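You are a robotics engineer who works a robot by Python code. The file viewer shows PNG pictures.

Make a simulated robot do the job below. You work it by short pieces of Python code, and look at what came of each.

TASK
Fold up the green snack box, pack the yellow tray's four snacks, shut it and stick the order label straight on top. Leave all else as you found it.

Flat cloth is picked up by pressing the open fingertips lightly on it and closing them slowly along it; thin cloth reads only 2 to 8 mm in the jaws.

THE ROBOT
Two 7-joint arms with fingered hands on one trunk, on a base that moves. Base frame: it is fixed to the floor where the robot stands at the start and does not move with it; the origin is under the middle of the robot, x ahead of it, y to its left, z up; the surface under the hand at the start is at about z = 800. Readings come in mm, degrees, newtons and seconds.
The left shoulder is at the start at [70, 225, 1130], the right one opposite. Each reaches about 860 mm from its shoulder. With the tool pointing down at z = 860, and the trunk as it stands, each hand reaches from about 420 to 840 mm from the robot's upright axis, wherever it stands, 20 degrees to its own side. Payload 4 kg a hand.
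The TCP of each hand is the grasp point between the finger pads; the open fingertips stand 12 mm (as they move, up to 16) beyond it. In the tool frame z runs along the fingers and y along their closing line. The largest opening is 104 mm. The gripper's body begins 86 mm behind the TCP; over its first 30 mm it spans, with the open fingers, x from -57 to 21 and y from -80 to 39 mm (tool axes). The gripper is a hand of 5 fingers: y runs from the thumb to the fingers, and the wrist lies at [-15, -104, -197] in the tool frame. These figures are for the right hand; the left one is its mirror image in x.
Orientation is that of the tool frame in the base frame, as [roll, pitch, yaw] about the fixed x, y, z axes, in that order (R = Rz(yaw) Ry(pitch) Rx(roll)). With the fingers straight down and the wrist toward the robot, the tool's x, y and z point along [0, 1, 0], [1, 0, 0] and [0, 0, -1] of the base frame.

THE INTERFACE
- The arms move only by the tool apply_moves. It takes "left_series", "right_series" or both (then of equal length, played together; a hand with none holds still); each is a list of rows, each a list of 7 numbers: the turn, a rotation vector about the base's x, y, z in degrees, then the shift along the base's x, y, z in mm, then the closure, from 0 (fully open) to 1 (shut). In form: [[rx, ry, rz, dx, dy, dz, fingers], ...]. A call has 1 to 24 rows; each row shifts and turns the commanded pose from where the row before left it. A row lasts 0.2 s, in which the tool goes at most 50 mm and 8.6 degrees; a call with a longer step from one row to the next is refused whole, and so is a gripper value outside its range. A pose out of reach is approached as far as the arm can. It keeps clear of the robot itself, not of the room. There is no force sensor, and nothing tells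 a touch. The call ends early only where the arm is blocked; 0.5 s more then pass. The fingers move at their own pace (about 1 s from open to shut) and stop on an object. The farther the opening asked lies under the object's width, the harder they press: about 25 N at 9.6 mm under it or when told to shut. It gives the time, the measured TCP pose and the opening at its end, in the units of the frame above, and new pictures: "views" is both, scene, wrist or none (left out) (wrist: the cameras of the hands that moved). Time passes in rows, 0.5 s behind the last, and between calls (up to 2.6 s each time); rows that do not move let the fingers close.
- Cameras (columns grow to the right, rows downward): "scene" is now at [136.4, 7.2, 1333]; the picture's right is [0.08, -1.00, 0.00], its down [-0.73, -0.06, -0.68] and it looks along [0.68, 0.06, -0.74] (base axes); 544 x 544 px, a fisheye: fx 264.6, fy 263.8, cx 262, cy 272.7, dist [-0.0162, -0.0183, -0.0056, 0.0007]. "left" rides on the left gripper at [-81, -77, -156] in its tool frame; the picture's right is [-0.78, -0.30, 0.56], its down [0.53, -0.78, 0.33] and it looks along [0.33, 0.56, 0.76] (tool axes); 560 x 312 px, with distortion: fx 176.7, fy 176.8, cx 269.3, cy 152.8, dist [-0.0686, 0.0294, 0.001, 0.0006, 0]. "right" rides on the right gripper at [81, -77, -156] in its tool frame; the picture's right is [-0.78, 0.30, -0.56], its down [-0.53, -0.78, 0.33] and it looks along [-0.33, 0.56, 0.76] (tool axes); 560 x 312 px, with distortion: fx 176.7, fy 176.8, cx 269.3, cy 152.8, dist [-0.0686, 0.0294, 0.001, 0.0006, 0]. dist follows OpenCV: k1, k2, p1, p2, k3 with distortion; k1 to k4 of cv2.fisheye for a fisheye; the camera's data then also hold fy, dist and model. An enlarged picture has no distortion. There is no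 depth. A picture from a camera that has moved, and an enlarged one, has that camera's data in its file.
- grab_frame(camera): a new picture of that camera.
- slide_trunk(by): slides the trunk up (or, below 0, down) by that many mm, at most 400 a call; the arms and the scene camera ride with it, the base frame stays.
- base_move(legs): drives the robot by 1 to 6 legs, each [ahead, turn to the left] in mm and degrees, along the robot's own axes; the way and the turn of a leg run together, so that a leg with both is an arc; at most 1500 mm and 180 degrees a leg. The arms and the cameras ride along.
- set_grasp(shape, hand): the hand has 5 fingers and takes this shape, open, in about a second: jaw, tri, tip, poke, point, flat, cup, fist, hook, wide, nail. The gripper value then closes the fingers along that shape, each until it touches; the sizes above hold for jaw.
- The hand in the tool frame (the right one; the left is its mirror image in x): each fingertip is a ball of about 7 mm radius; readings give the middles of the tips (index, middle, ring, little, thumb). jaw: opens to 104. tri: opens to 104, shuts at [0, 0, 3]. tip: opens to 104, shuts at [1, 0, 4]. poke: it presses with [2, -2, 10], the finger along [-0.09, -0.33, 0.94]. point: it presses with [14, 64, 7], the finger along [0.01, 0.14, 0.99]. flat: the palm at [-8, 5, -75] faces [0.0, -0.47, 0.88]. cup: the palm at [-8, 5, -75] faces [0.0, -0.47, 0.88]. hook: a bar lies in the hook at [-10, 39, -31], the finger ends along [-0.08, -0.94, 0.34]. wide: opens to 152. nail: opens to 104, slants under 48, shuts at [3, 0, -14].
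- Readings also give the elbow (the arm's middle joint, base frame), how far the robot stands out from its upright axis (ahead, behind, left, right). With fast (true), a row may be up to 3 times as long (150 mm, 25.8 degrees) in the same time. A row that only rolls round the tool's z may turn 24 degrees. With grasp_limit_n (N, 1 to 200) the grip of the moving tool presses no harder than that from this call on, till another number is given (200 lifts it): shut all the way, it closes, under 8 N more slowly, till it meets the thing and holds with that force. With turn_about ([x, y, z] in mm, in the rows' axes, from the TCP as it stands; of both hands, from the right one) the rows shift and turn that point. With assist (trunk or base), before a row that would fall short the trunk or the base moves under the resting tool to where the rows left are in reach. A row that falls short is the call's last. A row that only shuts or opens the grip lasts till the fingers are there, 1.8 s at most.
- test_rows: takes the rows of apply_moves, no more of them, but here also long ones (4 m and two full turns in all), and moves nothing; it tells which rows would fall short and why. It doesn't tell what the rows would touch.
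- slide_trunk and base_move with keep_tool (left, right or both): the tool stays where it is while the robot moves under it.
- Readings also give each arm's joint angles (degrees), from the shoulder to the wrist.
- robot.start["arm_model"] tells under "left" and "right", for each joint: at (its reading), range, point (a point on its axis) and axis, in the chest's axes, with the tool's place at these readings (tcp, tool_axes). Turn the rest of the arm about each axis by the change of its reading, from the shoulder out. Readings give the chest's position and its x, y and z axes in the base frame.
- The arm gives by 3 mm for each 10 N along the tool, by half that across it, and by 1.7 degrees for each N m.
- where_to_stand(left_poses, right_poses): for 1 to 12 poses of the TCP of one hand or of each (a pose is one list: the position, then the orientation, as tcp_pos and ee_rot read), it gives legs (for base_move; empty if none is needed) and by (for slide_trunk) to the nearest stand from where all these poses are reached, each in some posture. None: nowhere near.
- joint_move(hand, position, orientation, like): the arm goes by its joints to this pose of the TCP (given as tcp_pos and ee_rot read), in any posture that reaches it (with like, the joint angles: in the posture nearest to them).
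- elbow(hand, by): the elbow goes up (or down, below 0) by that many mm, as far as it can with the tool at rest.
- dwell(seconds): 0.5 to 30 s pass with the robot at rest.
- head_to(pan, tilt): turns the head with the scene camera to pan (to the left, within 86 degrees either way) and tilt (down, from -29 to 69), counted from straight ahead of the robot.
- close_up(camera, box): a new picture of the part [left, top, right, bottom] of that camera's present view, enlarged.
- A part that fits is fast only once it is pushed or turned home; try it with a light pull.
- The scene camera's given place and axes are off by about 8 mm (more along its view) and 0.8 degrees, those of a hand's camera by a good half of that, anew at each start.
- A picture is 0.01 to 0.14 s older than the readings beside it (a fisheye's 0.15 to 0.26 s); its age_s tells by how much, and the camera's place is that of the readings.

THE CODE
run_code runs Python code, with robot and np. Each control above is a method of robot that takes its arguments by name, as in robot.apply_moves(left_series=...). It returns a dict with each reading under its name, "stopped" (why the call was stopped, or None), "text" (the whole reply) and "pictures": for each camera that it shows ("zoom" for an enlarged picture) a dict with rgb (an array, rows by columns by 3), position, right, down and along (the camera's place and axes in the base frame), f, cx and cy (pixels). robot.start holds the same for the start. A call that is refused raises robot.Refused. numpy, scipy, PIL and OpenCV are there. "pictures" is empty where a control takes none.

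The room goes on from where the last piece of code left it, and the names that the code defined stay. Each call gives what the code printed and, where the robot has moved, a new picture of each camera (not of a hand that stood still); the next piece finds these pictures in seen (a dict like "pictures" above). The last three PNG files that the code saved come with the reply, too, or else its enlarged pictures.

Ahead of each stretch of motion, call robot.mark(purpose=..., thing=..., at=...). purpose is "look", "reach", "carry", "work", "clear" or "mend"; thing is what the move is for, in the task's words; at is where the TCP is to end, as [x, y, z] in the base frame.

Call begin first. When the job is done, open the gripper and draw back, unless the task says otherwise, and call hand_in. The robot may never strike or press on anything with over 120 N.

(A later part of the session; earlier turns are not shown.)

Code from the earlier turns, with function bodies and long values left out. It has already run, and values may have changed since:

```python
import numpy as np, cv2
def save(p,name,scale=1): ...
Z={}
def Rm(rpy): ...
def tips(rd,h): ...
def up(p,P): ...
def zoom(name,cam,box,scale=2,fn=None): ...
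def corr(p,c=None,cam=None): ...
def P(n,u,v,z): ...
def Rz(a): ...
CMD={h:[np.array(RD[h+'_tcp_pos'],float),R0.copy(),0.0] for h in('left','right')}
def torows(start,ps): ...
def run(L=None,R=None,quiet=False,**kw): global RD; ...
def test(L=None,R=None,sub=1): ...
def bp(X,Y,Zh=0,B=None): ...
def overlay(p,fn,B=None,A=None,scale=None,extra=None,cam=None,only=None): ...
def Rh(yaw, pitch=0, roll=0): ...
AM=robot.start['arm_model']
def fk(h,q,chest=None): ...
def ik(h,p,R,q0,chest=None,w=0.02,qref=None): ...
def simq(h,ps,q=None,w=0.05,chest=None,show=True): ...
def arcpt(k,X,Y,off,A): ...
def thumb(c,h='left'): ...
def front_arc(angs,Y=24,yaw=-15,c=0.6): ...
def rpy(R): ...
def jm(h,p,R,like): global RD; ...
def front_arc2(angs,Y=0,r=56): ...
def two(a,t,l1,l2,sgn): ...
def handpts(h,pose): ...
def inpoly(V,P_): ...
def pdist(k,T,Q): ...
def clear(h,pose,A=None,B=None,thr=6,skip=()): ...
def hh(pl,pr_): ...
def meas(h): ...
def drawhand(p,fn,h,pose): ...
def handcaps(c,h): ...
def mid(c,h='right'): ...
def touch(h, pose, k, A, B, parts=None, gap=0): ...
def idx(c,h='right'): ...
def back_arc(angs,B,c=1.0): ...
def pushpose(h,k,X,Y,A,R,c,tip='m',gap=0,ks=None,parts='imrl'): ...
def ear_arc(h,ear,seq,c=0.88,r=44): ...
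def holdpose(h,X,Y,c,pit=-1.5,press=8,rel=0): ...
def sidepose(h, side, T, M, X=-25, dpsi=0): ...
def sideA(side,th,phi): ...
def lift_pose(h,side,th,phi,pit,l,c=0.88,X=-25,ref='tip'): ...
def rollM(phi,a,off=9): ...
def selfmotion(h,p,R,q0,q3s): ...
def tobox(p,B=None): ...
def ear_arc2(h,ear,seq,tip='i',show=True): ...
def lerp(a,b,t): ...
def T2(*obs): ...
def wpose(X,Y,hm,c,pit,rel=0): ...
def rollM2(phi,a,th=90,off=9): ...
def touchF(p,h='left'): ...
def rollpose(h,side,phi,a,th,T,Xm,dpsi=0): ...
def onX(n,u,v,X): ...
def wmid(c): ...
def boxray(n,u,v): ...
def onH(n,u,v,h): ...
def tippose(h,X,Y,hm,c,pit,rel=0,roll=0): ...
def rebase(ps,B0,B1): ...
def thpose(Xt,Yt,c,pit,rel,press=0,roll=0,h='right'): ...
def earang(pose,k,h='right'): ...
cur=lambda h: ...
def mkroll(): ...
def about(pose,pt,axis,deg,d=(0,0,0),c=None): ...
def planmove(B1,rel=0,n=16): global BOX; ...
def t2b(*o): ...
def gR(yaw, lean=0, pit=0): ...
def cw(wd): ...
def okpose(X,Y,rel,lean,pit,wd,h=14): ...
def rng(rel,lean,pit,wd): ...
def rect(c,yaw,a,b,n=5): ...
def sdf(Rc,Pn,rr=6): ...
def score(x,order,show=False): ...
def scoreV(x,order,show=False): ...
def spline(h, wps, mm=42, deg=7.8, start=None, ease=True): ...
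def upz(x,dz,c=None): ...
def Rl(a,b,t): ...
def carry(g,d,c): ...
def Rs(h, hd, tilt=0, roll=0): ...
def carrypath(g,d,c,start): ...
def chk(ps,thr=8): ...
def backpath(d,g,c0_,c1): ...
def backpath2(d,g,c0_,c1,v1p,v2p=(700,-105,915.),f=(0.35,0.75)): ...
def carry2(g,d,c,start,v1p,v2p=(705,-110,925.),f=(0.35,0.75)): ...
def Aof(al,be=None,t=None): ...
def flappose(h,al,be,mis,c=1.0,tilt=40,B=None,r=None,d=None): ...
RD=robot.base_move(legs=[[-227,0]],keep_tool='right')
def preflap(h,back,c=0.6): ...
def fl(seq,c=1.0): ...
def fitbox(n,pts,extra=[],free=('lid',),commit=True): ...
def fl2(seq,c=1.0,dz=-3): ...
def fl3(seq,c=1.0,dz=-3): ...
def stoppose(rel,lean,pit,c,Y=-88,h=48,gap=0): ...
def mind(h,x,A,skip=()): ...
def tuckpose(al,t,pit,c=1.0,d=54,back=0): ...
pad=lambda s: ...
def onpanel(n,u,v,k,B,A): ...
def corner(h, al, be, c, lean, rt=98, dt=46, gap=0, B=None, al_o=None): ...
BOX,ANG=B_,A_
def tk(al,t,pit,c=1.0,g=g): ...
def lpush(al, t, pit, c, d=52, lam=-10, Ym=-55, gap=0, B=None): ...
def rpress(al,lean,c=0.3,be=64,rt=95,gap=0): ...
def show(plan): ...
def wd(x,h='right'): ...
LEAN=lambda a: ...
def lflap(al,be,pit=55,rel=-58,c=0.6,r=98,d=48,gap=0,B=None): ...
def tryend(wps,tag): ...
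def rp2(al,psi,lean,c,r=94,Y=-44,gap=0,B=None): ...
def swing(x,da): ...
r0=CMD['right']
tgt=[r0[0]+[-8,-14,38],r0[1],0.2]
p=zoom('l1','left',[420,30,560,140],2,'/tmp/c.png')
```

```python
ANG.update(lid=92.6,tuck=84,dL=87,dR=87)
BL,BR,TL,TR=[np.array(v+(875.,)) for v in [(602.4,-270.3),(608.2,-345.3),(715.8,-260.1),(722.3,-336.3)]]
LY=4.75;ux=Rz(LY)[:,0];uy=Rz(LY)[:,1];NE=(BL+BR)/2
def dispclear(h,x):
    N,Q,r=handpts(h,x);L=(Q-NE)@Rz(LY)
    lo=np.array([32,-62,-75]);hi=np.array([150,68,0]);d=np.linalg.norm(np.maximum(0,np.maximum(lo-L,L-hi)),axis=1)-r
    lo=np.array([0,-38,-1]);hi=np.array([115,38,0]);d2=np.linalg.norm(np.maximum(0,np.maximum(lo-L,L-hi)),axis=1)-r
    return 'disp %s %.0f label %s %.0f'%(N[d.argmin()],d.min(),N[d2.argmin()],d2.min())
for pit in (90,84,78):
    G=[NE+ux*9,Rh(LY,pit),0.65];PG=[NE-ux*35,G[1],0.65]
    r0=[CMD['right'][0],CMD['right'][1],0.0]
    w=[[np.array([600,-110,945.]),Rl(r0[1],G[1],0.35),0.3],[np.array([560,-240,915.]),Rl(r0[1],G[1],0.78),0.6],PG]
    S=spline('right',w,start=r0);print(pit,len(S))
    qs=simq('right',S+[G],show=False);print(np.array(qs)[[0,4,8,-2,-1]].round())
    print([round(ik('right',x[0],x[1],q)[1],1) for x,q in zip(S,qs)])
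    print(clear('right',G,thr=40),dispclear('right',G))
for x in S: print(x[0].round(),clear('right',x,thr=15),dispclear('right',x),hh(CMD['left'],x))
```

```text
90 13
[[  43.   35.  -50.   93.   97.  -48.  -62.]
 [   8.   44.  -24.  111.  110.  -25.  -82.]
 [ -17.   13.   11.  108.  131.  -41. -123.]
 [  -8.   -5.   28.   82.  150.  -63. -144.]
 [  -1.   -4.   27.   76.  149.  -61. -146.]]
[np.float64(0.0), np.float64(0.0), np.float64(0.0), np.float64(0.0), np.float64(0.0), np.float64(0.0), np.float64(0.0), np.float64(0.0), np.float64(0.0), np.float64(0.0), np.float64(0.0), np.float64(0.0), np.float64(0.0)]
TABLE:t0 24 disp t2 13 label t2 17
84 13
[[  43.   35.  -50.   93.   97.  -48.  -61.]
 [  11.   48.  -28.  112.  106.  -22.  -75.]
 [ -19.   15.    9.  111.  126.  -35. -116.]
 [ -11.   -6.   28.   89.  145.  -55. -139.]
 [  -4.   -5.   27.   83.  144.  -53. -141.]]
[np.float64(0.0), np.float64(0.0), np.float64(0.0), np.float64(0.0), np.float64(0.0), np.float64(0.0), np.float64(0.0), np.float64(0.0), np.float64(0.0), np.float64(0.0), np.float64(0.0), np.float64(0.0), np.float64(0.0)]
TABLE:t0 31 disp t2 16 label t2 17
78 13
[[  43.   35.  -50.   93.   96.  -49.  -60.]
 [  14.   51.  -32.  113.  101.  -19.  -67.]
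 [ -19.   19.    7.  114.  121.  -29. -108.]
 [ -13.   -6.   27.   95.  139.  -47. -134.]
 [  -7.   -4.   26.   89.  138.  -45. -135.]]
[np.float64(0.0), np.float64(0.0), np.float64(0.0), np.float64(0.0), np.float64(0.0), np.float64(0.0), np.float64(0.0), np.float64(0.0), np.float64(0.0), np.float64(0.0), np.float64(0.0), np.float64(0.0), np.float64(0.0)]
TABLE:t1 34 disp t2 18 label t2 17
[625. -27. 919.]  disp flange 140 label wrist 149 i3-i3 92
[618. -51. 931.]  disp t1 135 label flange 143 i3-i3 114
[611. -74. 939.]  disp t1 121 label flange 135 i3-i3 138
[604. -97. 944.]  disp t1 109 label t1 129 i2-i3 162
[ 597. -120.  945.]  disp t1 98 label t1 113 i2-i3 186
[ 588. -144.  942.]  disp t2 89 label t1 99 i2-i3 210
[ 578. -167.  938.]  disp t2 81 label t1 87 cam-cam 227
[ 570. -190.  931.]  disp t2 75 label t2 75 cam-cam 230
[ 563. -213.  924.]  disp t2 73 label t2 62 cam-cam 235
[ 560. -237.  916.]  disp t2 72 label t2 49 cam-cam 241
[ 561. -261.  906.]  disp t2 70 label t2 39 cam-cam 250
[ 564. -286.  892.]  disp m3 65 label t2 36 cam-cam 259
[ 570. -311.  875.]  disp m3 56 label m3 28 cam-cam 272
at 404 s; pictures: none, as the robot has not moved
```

```python
G=[NE+ux*9,Rh(LY,90),0.65];PG=[NE-ux*32,G[1],0.65]
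r0=[CMD['right'][0],CMD['right'][1],0.0]
w=[[np.array([600,-110,940.]),Rl(r0[1],G[1],0.35),0.3],[np.array([562,-240,912.]),Rl(r0[1],G[1],0.78),0.6],PG]
S=spline('right',w,start=r0,deg=8.2)
r=test(R=S+[G])
if 'every row' in r['text']:
    robot.mark(purpose='reach',thing='order label',at=[float(v) for v in G[0]])
    RD=robot.set_grasp(shape='tri',hand='right');CMD['right'][2]=0.0
    print(RD['right_fingertips'])
    run(R=S)
    print(RD['right_fingertips'])
    p=zoom('r0','right',[140,60,420,260],2,'/tmp/a.png')
    p=zoom('lab','scene',[345,265,425,345],2,'/tmp/b.png')
```

```text
every row is in reach
right fingertips at the last pose, as now bent (base frame): [[615.0, -299.0, 923.0], [617.0, -316.0, 923.0], [614.0, -334.0, 925.0], [600.0, -350.0, 925.0], [615.0, -306.0, 827.0]]
[[8.4, 58.1, 2.3], [-8.6, 58.2, 3.6], [-24.5, -6.7, -49.1], [-36.6, -9.8, -56.7], [0.0, -58.7, 1.2]]
left tcp [527.9 111.7 905.8] err [-1.8  3.1  0.7] rot err [-0.  -0.3 -0.1] w 45.2 elbow [196.8, 436.8, 962.4] q [10.2, 43.3, -66.3, 126.7, -64.1, -65.6, 95.4]
right tcp [ 571.3 -309.3  874.9] err [-2.1  1.1 -0.1] rot err [-0.1  0.1  0.1] w 36.5 elbow [108.0, -228.6, 887.0] q [-9.9, -1.4, 22.8, 82.3, 156.7, -60.5, -148.6]
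[[9.6, 25.3, 3.9], [-8.9, 24.6, 3.8], [-24.5, -6.6, -55.3], [-36.5, -8.0, -62.3], [-0.6, -25.6, 3.1]]
at 409 s; pictures: scene, right, a.png, b.png
```

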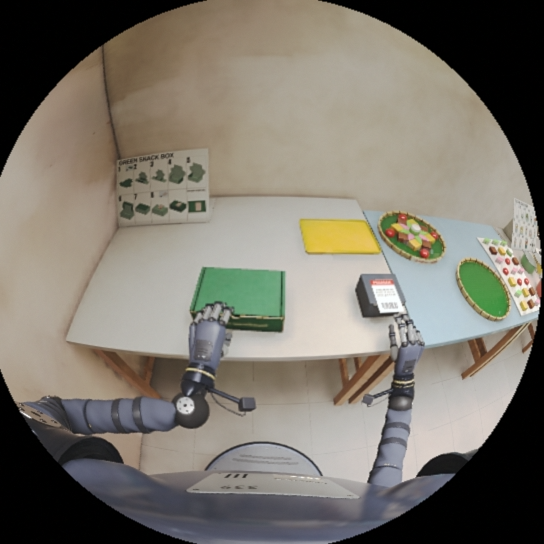

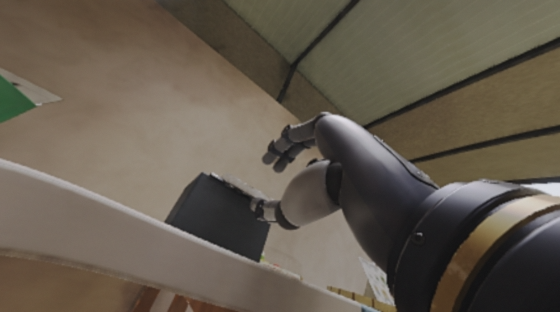

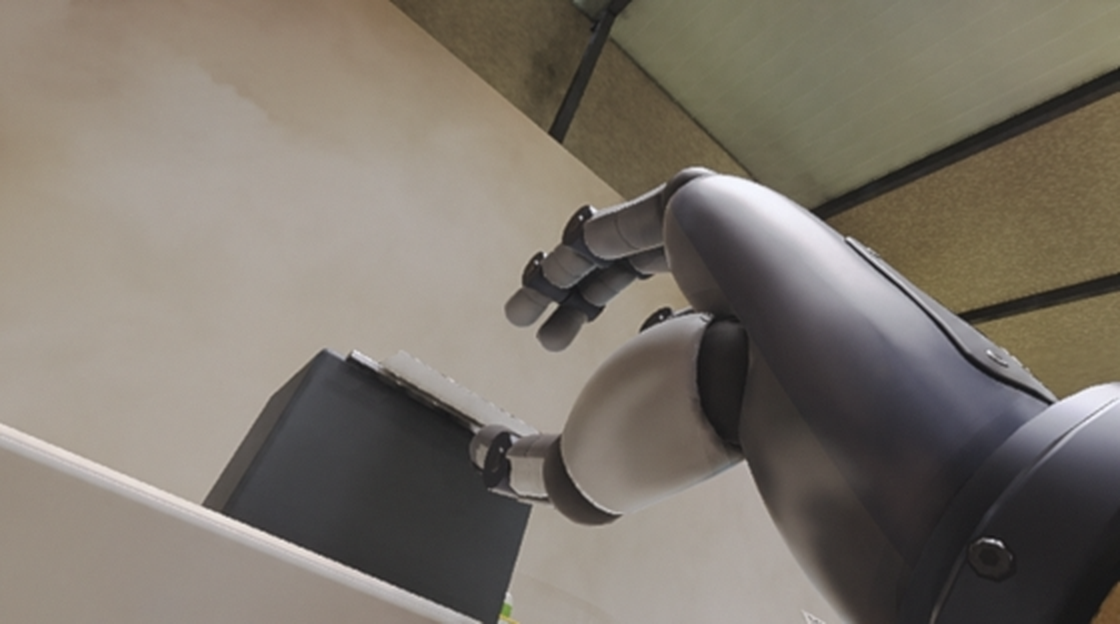

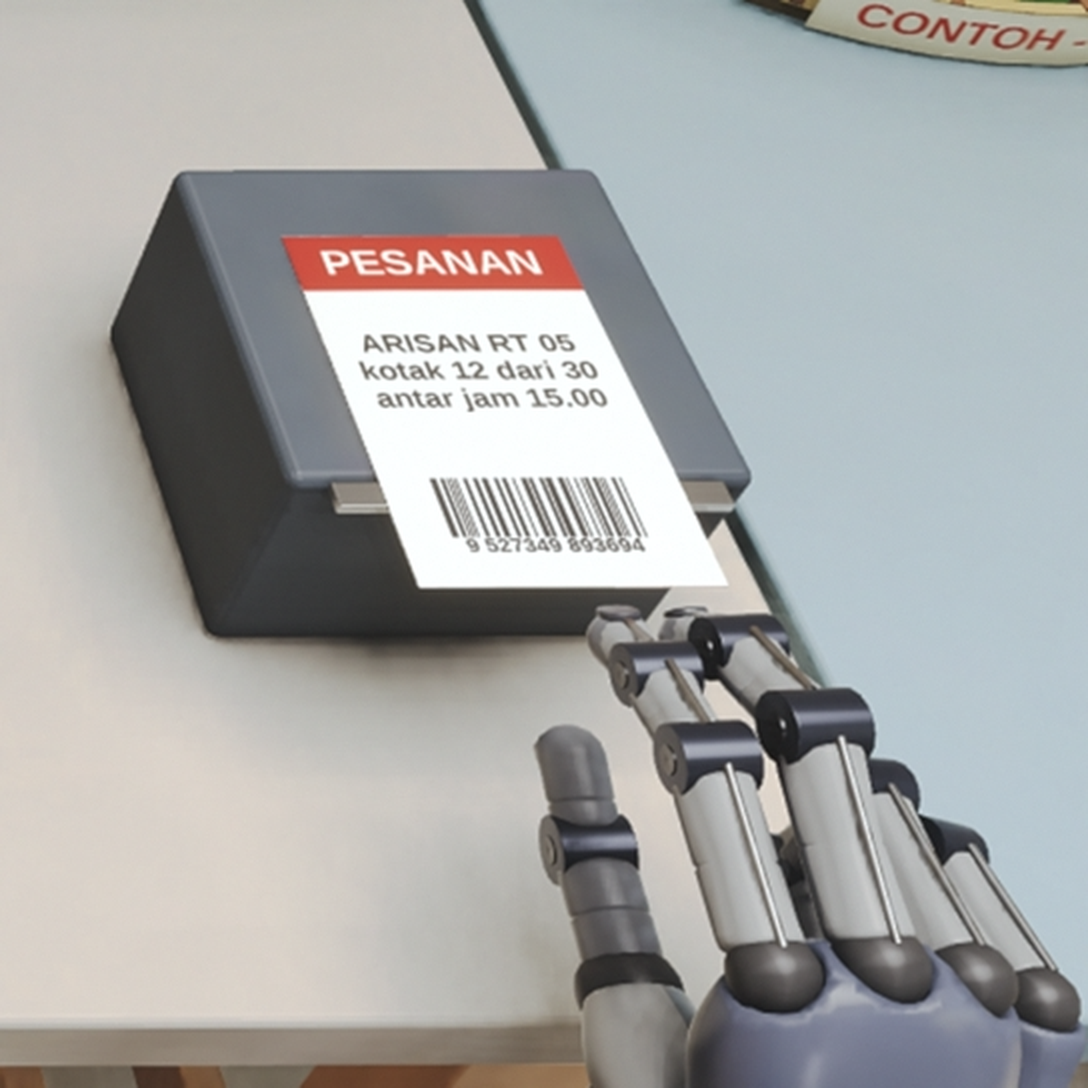

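```python
p=zoom('r1','right',[215,160,285,215],2,'/tmp/a.png')
p=zoom('l1','left',[480,0,560,90],2,'/tmp/b.png')
for nm,uv in[('BL',(417,588)),('BR',(728,586)),('TL',(281,237)),('TR',(559,236)),('barL',(337,512)),('barR',(734,511))]: print(nm,P('lab',*uv,875).round(1))
```

```text
BL [ 601.8 -268.3  875. ]
BR [ 608.4 -344.3  875. ]
TL [ 716.  -259.6  875. ]
TR [ 722.3 -335.8  875. ]
barL [ 623.4 -253.9  875. ]
barR [ 631.5 -353.2  875. ]
at 409 s; pictures: a.png, b.png
```

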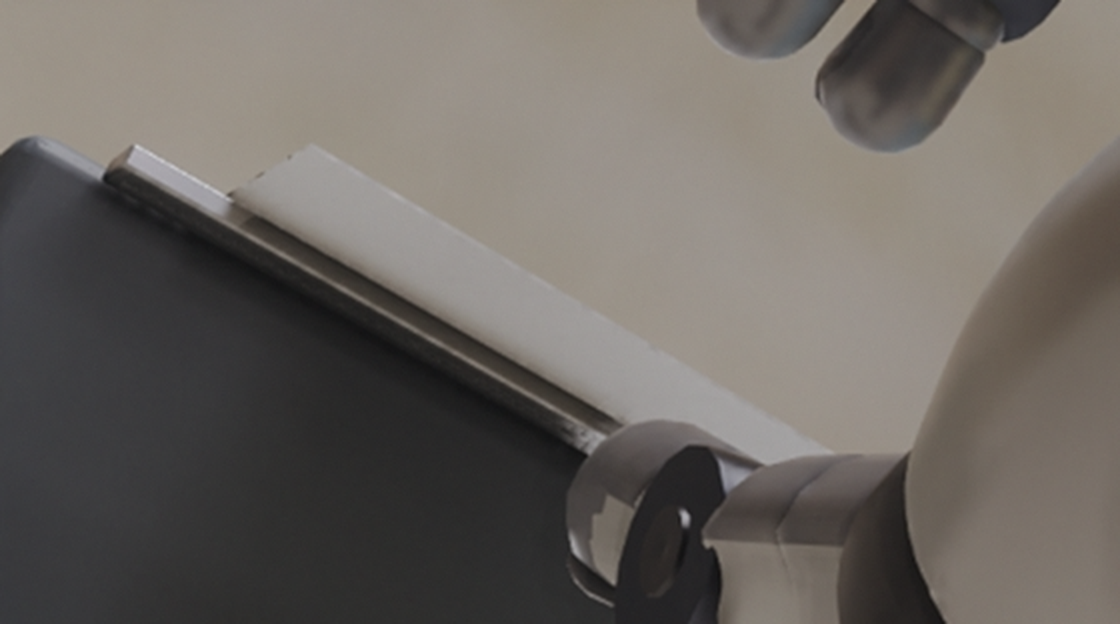

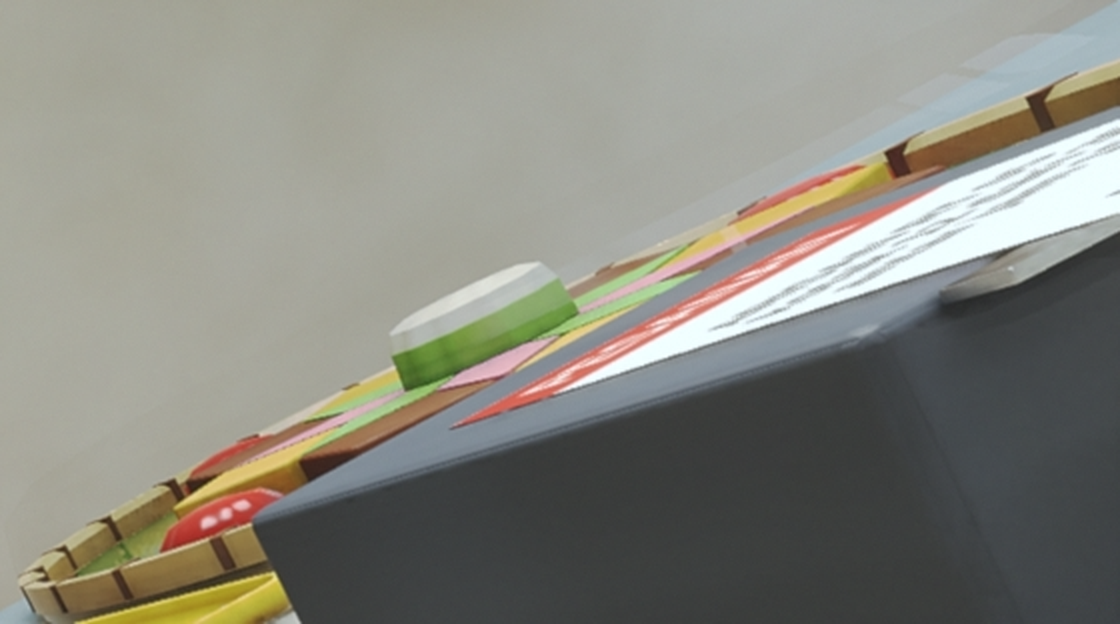

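```python
a=T2(('lab',417,588),('r1',312,144));b=T2(('lab',337,512),('r1',135,145));c=T2(('lab',281,237),('l1',451,429))
print(a,b,c)
pm=np.array(RD['right_tcp_pos']);Rr=Rm(RD['right_ee_rot'])
print((a[0]-pm)@Rr,(b[0]-pm)@Rr)
# fingertips as seen in the scene picture
q=corr(Z['lab']);q['scale']=2
for t in tips(RD,'right')[[0,1,4]]: print(up(q,t).round())
q=corr(Z['r1']);q['scale']=2
for t in tips(RD,'right')[[0,1,4]]: print(up(q,t).round())
```

```text
(array([ 601.3209961 , -269.96576285,  875.57010249]), [1.9, 1.9]) (array([ 623.45182298, -256.10134724,  875.08214067]), [2.1, 2.1]) (array([ 715.41223854, -258.2902019 ,  876.51915442]), [0.9, 0.9])
[36.62495571  0.79209404 33.26975597] [48.54918735  0.36549522 56.5047369 ]
[624. 635.]
[703. 637.]
[582. 753.]
[738.   0.]
[876.  99.]
[654. 522.]
at 409 s; pictures: none, as the robot has not moved
```

```python
r0=CMD['right'];g0=r0[0]+r0[1]@[-1.0,0.6,40.3]
robot.mark(purpose='reach',thing='order label',at=[float(v) for v in g0])
run(R=[[r0[0]*0.45+g0*0.55,r0[1],0.7],[g0,r0[1],0.8],[g0,r0[1],1.0]])
print(RD['right_fingertips'])
p=zoom('r0','right',[220,110,360,220],2,'/tmp/a.png')
p=zoom('lab','scene',[345,265,425,345],2,'/tmp/b.png')
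```

```text
left tcp [528.4 111.3 905.6] err [-1.3  2.7  0.5] rot err [-0.  -0.3 -0.1] w 45.2 elbow [196.8, 436.8, 962.4] q [10.2, 43.3, -66.3, 126.7, -64.1, -65.6, 95.4]
right tcp [ 611.8 -306.   875.9] err [-1.9  2.1  0.3] rot err [-0.   0.2  0.1] w 0.1 elbow [146.1, -226.3, 882.6] q [-3.4, -1.1, 22.7, 77.0, 154.8, -59.5, -148.9]
[[10.8, 3.5, 3.5], [-8.3, 3.8, 3.7], [-25.0, -6.9, -58.2], [-35.8, -8.4, -64.0], [0.9, -5.8, 2.2]]
at 411 s; pictures: scene, right, a.png, b.png
```

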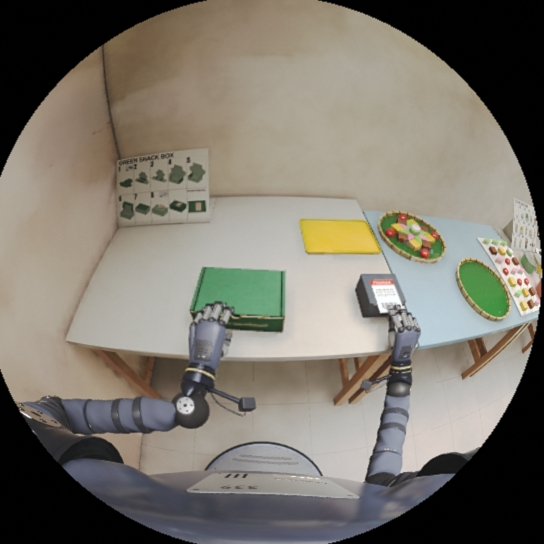

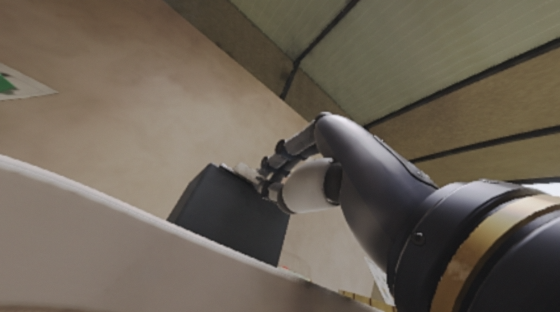

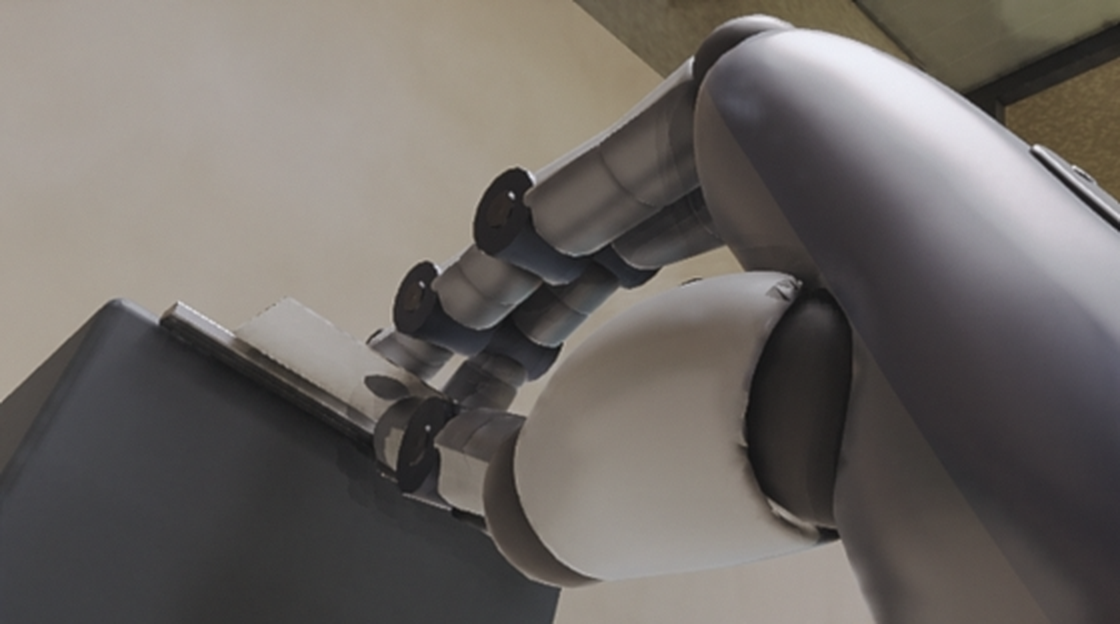

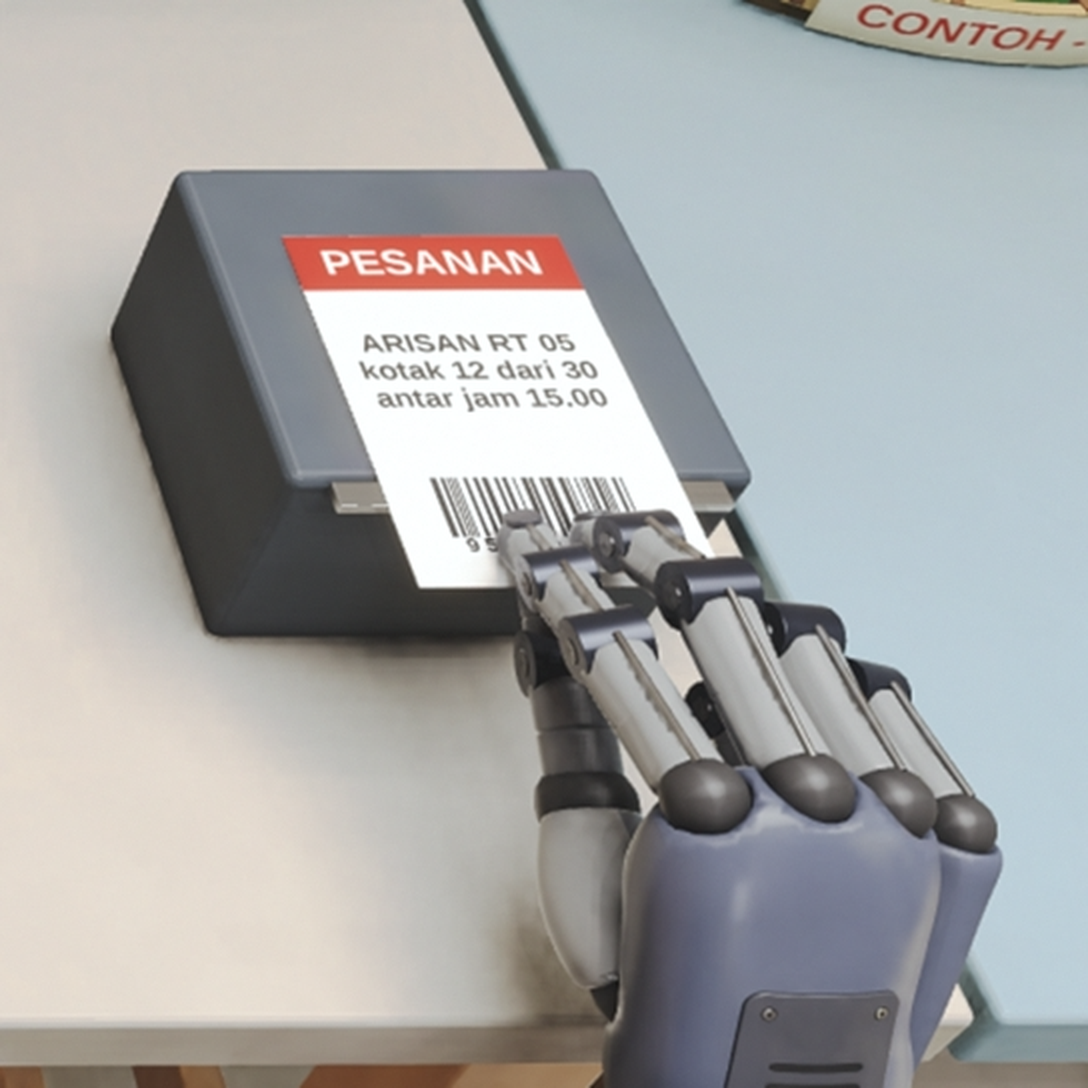

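```python
r0=CMD['right']
seq=[[r0[0]-ux*b+[0,0,u],r0[1],1.0] for b,u in[(0.5,3),(2,8),(5,15),(9,24),(14,35)]]
robot.mark(purpose='carry',thing='order label',at=[float(v) for v in bp(-50,-20,112)])
run(R=seq)
print(RD['right_fingertips'])
p=zoom('r0','right',[170,110,350,240],2,'/tmp/a.png')
p=zoom('lab','scene',[345,260,425,340],2,'/tmp/b.png')
p=zoom('l1','left',[470,0,560,90],2,'/tmp/c.png')
```

```text
left tcp [528.  111.4 905.8] err [-1.7  2.8  0.7] rot err [-0.  -0.3 -0.1] w 45.2 elbow [196.8, 436.8, 962.4] q [10.2, 43.3, -66.3, 126.7, -64.1, -65.6, 95.4]
right tcp [ 596.8 -308.9  911.4] err [-2.9  0.4  0.8] rot err [-0.1  0.3  0.3] w 0.1 elbow [123.4, -223.5, 879.0] q [-7.6, -1.8, 22.9, 87.9, 153.2, -53.5, -144.8]
[[6.8, 4.2, 4.4], [-8.3, 3.8, 3.7], [-25.8, -3.7, -66.6], [-36.3, -6.4, -71.6], [0.5, -5.6, 1.6]]
at 413 s; pictures: scene, right, a.png, b.png, c.png
```

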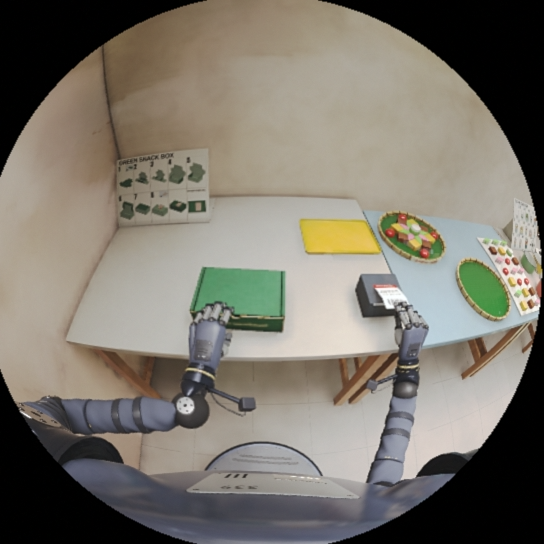

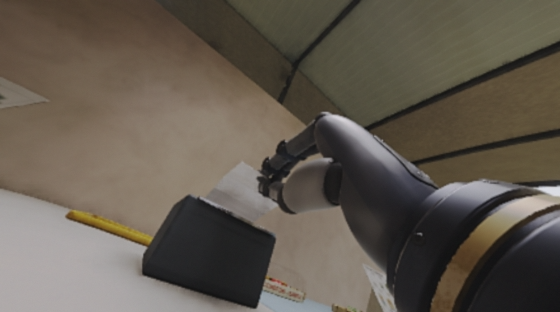

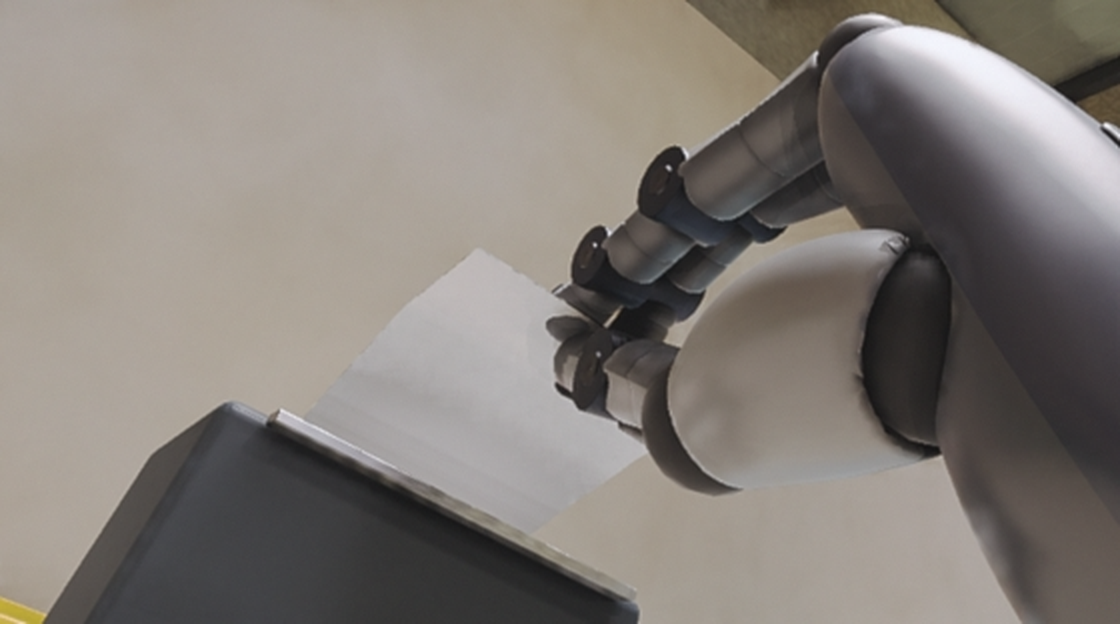

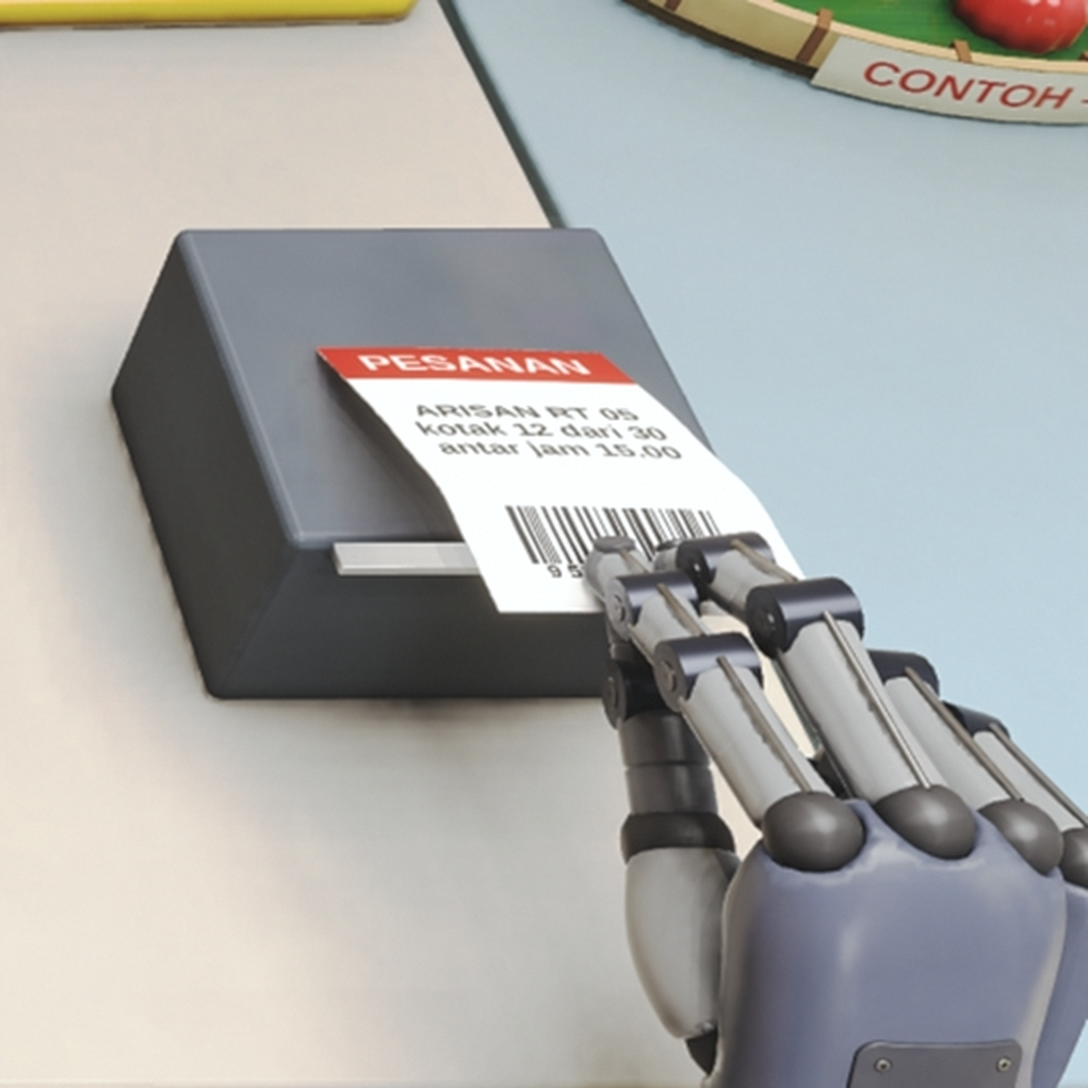

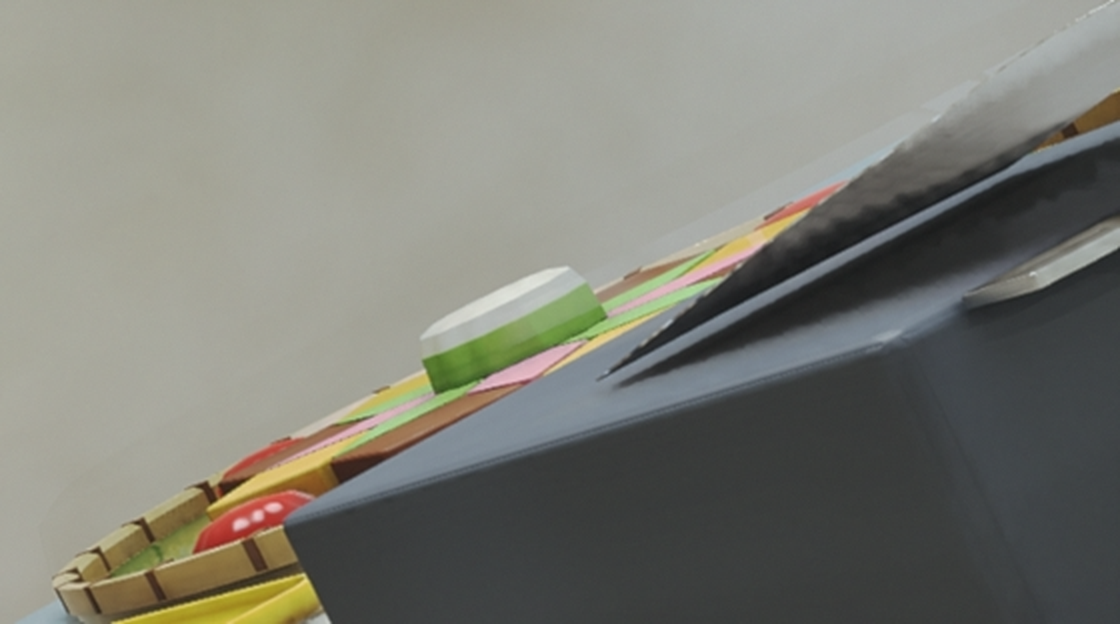

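```python
print(T2(('lab',316,348),('l1',597,380)),T2(('lab',499,612),('r0',478,248)))
BOX=[np.array([651.0,103.6,803.]),1.0]
HV=[bp(-45,-20,138),Rh(BOX[1],85),1.0]
r0=CMD['right']
w=[[np.array([588,-285,946.]),Rl(r0[1],HV[1],0.1),1.0],[np.array([592,-90,955.]),Rl(r0[1],HV[1],0.6),1.0],HV]
Rseq=spline('right',w,mm=30)
LW=[bp(42,58,122),Rh(BOX[1]-12,6),0.9];l0=CMD['left']
Lseq=spline('left',[[bp(-85,50,135),Rl(l0[1],LW[1],0.35),0.7],LW],mm=30,deg=6.5)
print(len(Lseq),len(Rseq))
Lseq+= [Lseq[-1]]*(len(Rseq)-len(Lseq))
for l,r in zip(Lseq,Rseq): print(tobox(l[0]).round(),tobox(r[0]).round(),hh(l,r),clear('left',l,thr=15),'/',clear('right',r,thr=22))
simq('left',Lseq[::3]);simq('right',Rseq[::3]+[HV]);
PL=[bp(-44,-20,113),Rh(BOX[1],83),1.0];LPp=[bp(45,-14,87),LW[1],0.9];print(hh(LPp,PL),clear('right',PL,thr=15))
r=test(L=Lseq+[LW,LPp],R=Rseq+[PL,PL])
```

```text
(array([ 694.81560642, -262.11542818,  879.01216422]), [0.8, 0.8]) (array([ 587.55301824, -271.05576813,  911.58638328]), [0.9, 0.9])
8 14
[-111.   27.  119.] [ -67. -399.  133.] cam-cam 284  / 
[-97.  44. 131.] [ -69. -374.  145.] cam-cam 281  / 
[-81.  51. 135.] [ -69. -344.  148.] cam-cam 267  / 
[-62.  54. 135.] [ -68. -315.  149.] cam-cam 250  / 
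[-39.  56. 134.] [ -67. -285.  151.] cam-cam 237  / 
[-13.  58. 132.] [ -65. -256.  151.] cam-cam 230  / 
[ 15.  58. 128.] [ -64. -226.  152.] cam-i1 204  / 
[ 42.  58. 122.] [ -63. -196.  152.] cam-i1 179  / 
[ 42.  58. 122.] [ -61. -167.  152.] cam-i1 152  / 
[ 42.  58. 122.] [ -58. -137.  150.] cam-i1 127  / 
[ 42.  58. 122.] [ -56. -108.  148.] cam-i1 104  / 
[ 42.  58. 122.] [-52. -78. 145.] cam-i1 85  / 
[ 42.  58. 122.] [-49. -49. 142.] cam-i1 73  / 
[ 42.  58. 122.] [-45. -20. 138.] cam-m1 65  / 
0 [ 15.  48. -64. 132. -49. -66.  88.] 0.0 [216. 458. 984.]
1 [ 33.  53. -60. 132.  -5. -65.  72.] 0.1 [ 273.  479. 1037.]
2 [ 50.  45. -59. 111.  29. -67.  50.] 0.1 [ 342.  447. 1058.]
3 [ 54.  41. -59. 101.  36. -67.  43.] 0.0 [ 366.  428. 1064.]
4 [ 54.  41. -59. 101.  36. -67.  43.] 0.0 [ 366.  428. 1064.]
0 [ -10.   -3.   22.   95.  152.  -49. -144.] 0.0 [ 111. -212.  881.]
1 [ -13.  -13.   14.  103.  147.  -43. -150.] 0.0 [  94. -155.  891.]
2 [ -15.  -23.    7.  103.  143.  -42. -160.] 0.0 [ 88. -98. 910.]
3 [ -15.  -23.   -5.   99.  149.  -38. -172.] 18.6 [ 87. -94. 912.]
4 [ -13.  -23.  -12.   94.  147.  -34. -172.] 55.9 [102. -92. 910.]
5 [ -11.  -23.  -14.   92.  146.  -33. -172.] 68.5 [109. -91. 909.]
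t1-i3 32 F:t1(out)4 | lid:t1(out)9,t2(out)12 | tuck:t1(out)9,t2(in)14
right hand would fall short: row 6, 7, 8, 9, 10, 11, 12, 13, 14, 15, 16 (row 6: the arm would meet the robot's body; short by 4.0 mm and 0.0 degrees; another posture of the arm reaches the last pose; with assist the robot looks for a place from which the rows are in reach)
left fingertips at the last pose, as now bent (base frame): [[724.0, 80.0, 890.0], [728.0, 97.0, 889.0], [731.0, 113.0, 893.0], [734.0, 128.0, 906.0], [665.0, 98.0, 885.0]]
right fingertips at the last pose, as now bent (base frame): [[609.0, 91.0, 920.0], [608.0, 76.0, 920.0], [539.0, 58.0, 920.0], [534.0, 46.0, 919.0], [606.0, 84.0, 910.0]]
at 413 s; pictures: scene
```

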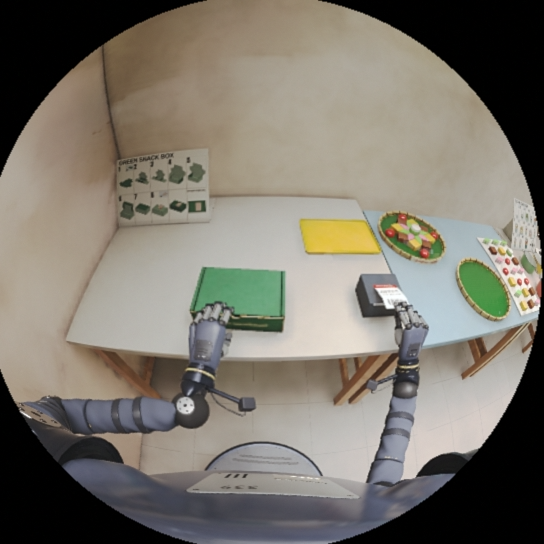

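```python
print(np.array(AM['right']['range']))
rng=np.random.default_rng(0);rg=np.array(AM['right']['range']);sol=[]
for i in range(120):
    q0=rg[:,0]+(rg[:,1]-rg[:,0])*rng.uniform(0.1,0.9,7)
    q,e=ik('right',PL[0],PL[1],q0,w=0.003)
    el=fk('right',q)[2][3]
    if e<0.5 and el[1]<-100 and el[2]<1150 and abs(q[2])<100 and abs(q[0])<100: sol.append(np.r_[q,el])
sol=np.array(sol);sol=sol[np.lexsort((sol[:,8],sol[:,5]>0))]
print(sol.round())
```

```text
[[ -66.  170.]
 [ -23.  147.]
 [-147.  147.]
 [   2.  144.]
 [-164.  164.]
 [-115.  115.]
 [-172.  172.]]
[[  34.    3.  -91.   74.  -86.  -89.  109.  336. -223.  937.]
 [  35.    3.  -91.   74.  -85.  -89.  109.  337. -223.  938.]
 [  32.    3.  -87.   74.  -89.  -86.  109.  324. -223.  929.]
 [  31.    3.  -85.   74.  -91.  -85.  109.  319. -222.  926.]
 [  38.    3.  -96.   74.  -81.  -93.  110.  352. -222.  948.]
 [  28.    3.  -81.   74.  -95.  -82.  109.  306. -220.  918.]
 [  27.    3.  -80.   74.  -96.  -81.  109.  302. -220.  917.]
 [  26.    2.  -78.   74.  -98.  -79.  110.  296. -218.  913.]
 [  25.    2.  -77.   74.  -99.  -78.  110.  291. -217.  911.]
 [  21.    1.  -71.   74. -105.  -74.  111.  271. -211.  903.]
 [  19.    0.  -68.   74. -108.  -72.  111.  261. -207.  899.]
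 [  18.   -0.  -66.   74. -110.  -70.  112.  256. -205.  897.]
 [  17.   -0.  -65.   74. -110.  -70.  112.  253. -203.  896.]
 [  17.   -1.  -65.   74. -111.  -70.  112.  252. -203.  896.]
 [  17.   -1.  -65.   74. -111.  -70.  112.  252. -203.  896.]
 [  12.   -3.  -58.   74. -119.  -65.  115.  229. -190.  890.]
 [  12.   -3.  -57.   74. -120.  -64.  115.  226. -188.  890.]
 [   7.   -7.  -49.   74. -130.  -59.  119.  201. -170.  887.]
 [   6.   -8.  -47.   74. -133.  -57.  121.  193. -163.  888.]
 [   5.   -8.  -46.   74. -134.  -57.  121.  192. -161.  888.]
 [   3.  -11.  -42.   74. -140.  -55.  124.  179. -149.  889.]
 [  -4.  -20.  -28.   74. -164.  -49.  138.  145. -101.  903.]
 [  23.    2.  -74.   74.   78.   76.  -70.  280. -214.  906.]
 [  21.    1.  -72.   74.   76.   75.  -70.  275. -212.  904.]
 [  19.    1.  -69.   74.   73.   72.  -69.  265. -209.  900.]
 [  19.    1.  -69.   74.   73.   72.  -69.  265. -208.  900.]
 [  18.    0.  -67.   74.   71.   71.  -68.  259. -206.  898.]
 [  17.   -1.  -65.   74.   69.   69.  -68.  251. -202.  896.]
 [  15.   -2.  -62.   74.   66.   67.  -67.  242. -198.  893.]
 [  13.   -3.  -59.   74.   62.   65.  -66.  232. -192.  891.]
 [  13.   -3.  -59.   74.   62.   65.  -66.  231. -191.  891.]
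 [  12.   -3.  -58.   74.   62.   65.  -65.  230. -190.  891.]
 [  11.   -4.  -56.   74.   59.   63.  -64.  222. -185.  889.]
 [   9.   -5.  -52.   74.   54.   61.  -63.  210. -177.  888.]
 [   7.   -7.  -50.   74.   51.   59.  -61.  204. -172.  888.]
 [   7.   -7.  -49.   74.   50.   59.  -61.  199. -168.  887.]
 [   5.   -9.  -46.   74.   46.   57.  -59.  190. -160.  888.]
 [   5.   -9.  -45.   74.   44.   56.  -58.  188. -158.  888.]
 [   3.  -11.  -42.   74.   39.   54.  -56.  178. -148.  889.]
 [   2.  -12.  -41.   74.   38.   54.  -55.  176. -145.  889.]
 [  -0.  -15.  -36.   74.   30.   52.  -50.  163. -129.  893.]
 [  -1.  -15.  -35.   74.   29.   51.  -50.  161. -127.  894.]
 [  -2.  -17.  -33.   74.   25.   50.  -48.  156. -119.  896.]
 [  -3.  -18.  -31.   74.   22.   50.  -46.  152. -113.  898.]
 [  -3.  -18.  -31.   74.   22.   50.  -46.  151. -113.  898.]
 [  -3.  -18.  -31.   74.   22.   50.  -46.  151. -113.  898.]
 [  -3.  -18.  -31.   74.   22.   50.  -46.  151. -112.  898.]
 [  -4.  -20.  -29.   74.   18.   49.  -43.  147. -104.  901.]
 [  -4.  -20.  -28.   74.   16.   49.  -42.  144. -100.  903.]]
at 413 s; pictures: none, as the robot has not moved
```

```python
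def mkpath(A_,B_,C_):
    w=[[np.array(p,float),Rh(y,pt),1.0] for p,y,pt in (A_,B_,C_)]+[HV]
    return spline('right',w,mm=36,deg=7.5)
cands={'a':(((585,-285,962),5,72),((570,-190,995),5,48),((585,-40,990),3,58)),
       'b':(((585,-285,960),8,72),((575,-190,985),14,52),((588,-40,980),8,62)),
       'c':(((585,-295,965),8,68),((575,-240,1000),14,42),((588,-60,990),6,55))}
for k,v in cands.items():
    S=mkpath(*v);qs=simq('right',S,show=False,w=0.05);print(k,len(S));print(np.array(qs)[1::2].round())
    r=robot.test_rows(right_series=torows(CMD['right'],S+[PL]),left_series=torows(CMD['left'],(Lseq+[LW]*12)[:len(S)+1]));print(r['text'].split('\n')[0])
```

```text
a 14
[[ -17.    5.   15.  112.  148.  -23. -134.]
 [ -21.   23.    0.  130.  153.   13. -132.]
 [  -9.   26.  -15.  139.  161.   44. -142.]
 [  -9.   11.  -25.  134.  143.   40. -143.]
 [ -10.   -3.  -31.  125.  124.   32. -138.]
 [  -1.    1.  -45.  106.   78.   41.  -91.]
 [  11.   -3.  -56.   78.   59.   62.  -67.]]
every row is in reach
b 14
[[ -17.    7.   15.  110.  148.  -26. -133.]
 [ -21.   27.    1.  126.  151.    4. -127.]
 [ -11.   36.  -15.  134.  160.   29. -132.]
 [  -9.   18.  -23.  131.  145.   28. -136.]
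 [ -12.   -1.  -26.  123.  125.   19. -136.]
 [  -1.    3.  -44.  104.   74.   39.  -84.]
 [  10.   -4.  -55.   78.   57.   61.  -66.]]
every row is in reach
c 16
[[ -17.    8.   15.  109.  148.  -25. -132.]
 [ -22.   32.    6.  125.  155.    5. -123.]
 [ -14.   61.   -9.  135.  164.   31. -110.]
 [   5.   56.  -31.  138.  159.   47. -111.]
 [   9.   37.  -41.  135.  144.   54. -117.]
 [  10.   22.  -50.  125.  125.   55. -115.]
 [  13.   13.  -60.  106.   93.   58.  -92.]
 [  20.    1.  -69.   78.   73.   72.  -71.]]
every row is in reach
at 413 s; pictures: scene
```

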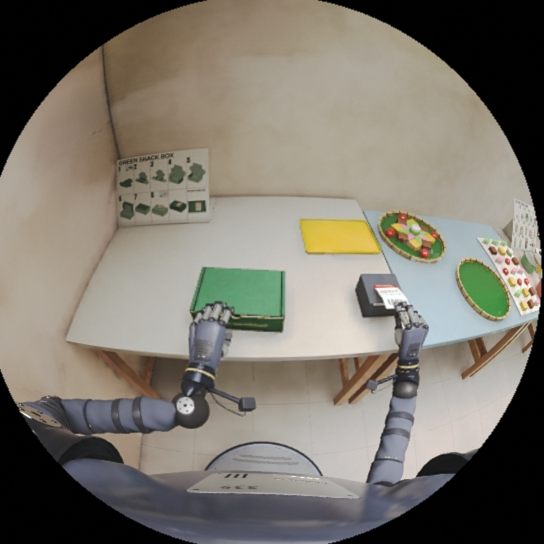

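```python
HV=[bp(-45,-20,141),Rh(BOX[1],86),1.0]
w=[[np.array([592,-305,936.]),Rh(5,88),1.0]]+[[np.array(p,float),Rh(y,pt),1.0] for p,y,pt in (((585,-280,966),8,74),((575,-190,990),14,53),((588,-40,982),8,63))]+[HV]
S=spline('right',w,mm=34,deg=7.3)
far=[]
for x in S:
    pit=np.degrees(np.arccos(-x[1][2,2]));far.append(round(x[0][2]-104*np.sin(np.radians(90-pit+19))))
print(len(S),far)
Lseq=spline('left',[[bp(-85,50,135),Rl(CMD['left'][1],LW[1],0.35),0.7],LW],mm=24,deg=5.5)
print([hh(l,r) for l,r in zip(Lseq+[LW]*12,S)][6:])
r=test(L=Lseq+[LW]*(len(S)+1-len(Lseq)),R=S+[PL])
if 'every row' in r['text'] and min(far[1:])>=895:
    robot.mark(purpose='carry',thing='order label',at=[float(v) for v in PL[0]])
    run(L=Lseq,R=S)
    print([l for l in RD['text'].split('\n') if 'reach' in l or 'short' in l])
    p=zoom('s0','scene',[180,240,300,360],2,'/tmp/a.png')
    p=zoom('l0','left',[180,100,480,312],2,'/tmp/b.png')
    p=zoom('r0','right',[100,80,380,280],2,'/tmp/c.png')
```

```text
15 [900, 905, 906, 907, 908, 905, 905, 907, 907, 907, 908, 910, 909, 907, 903]
['cam-cam 207', 'cam-cam 193', 'cam-i1 170', 'cam-i1 141', 'cam-i1 112', 'cam-i1 86', 'cam-i1 67', 'cam-i1 60', 'cam-m1 63']
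every row is in reach
left fingertips at the last pose, as now bent (base frame): [[720.0, 152.0, 925.0], [724.0, 169.0, 924.0], [727.0, 185.0, 928.0], [730.0, 200.0, 941.0], [661.0, 170.0, 920.0]]
right fingertips at the last pose, as now bent (base frame): [[609.0, 91.0, 919.0], [608.0, 76.0, 920.0], [539.0, 58.0, 920.0], [534.0, 46.0, 919.0], [606.0, 84.0, 910.0]]
left tcp [692.1 165.3 926. ] err [0.1 3.  1. ] rot err [-0.  -0.2  0.1] w 10.1 elbow [365.0, 431.8, 1070.9] q [55.2, 41.6, -60.8, 101.5, 36.8, -66.3, 44.4]
right tcp [604.8  84.2 945. ] err [-1.6  1.4  1. ] rot err [-0.  0.  0.] w 0.1 elbow [233.8, -194.7, 893.3] q [13.1, -2.5, -58.9, 77.8, 61.1, 64.8, -67.8]
[]
at 416 s; pictures: scene, right, left, a.png, b.png, c.png
```

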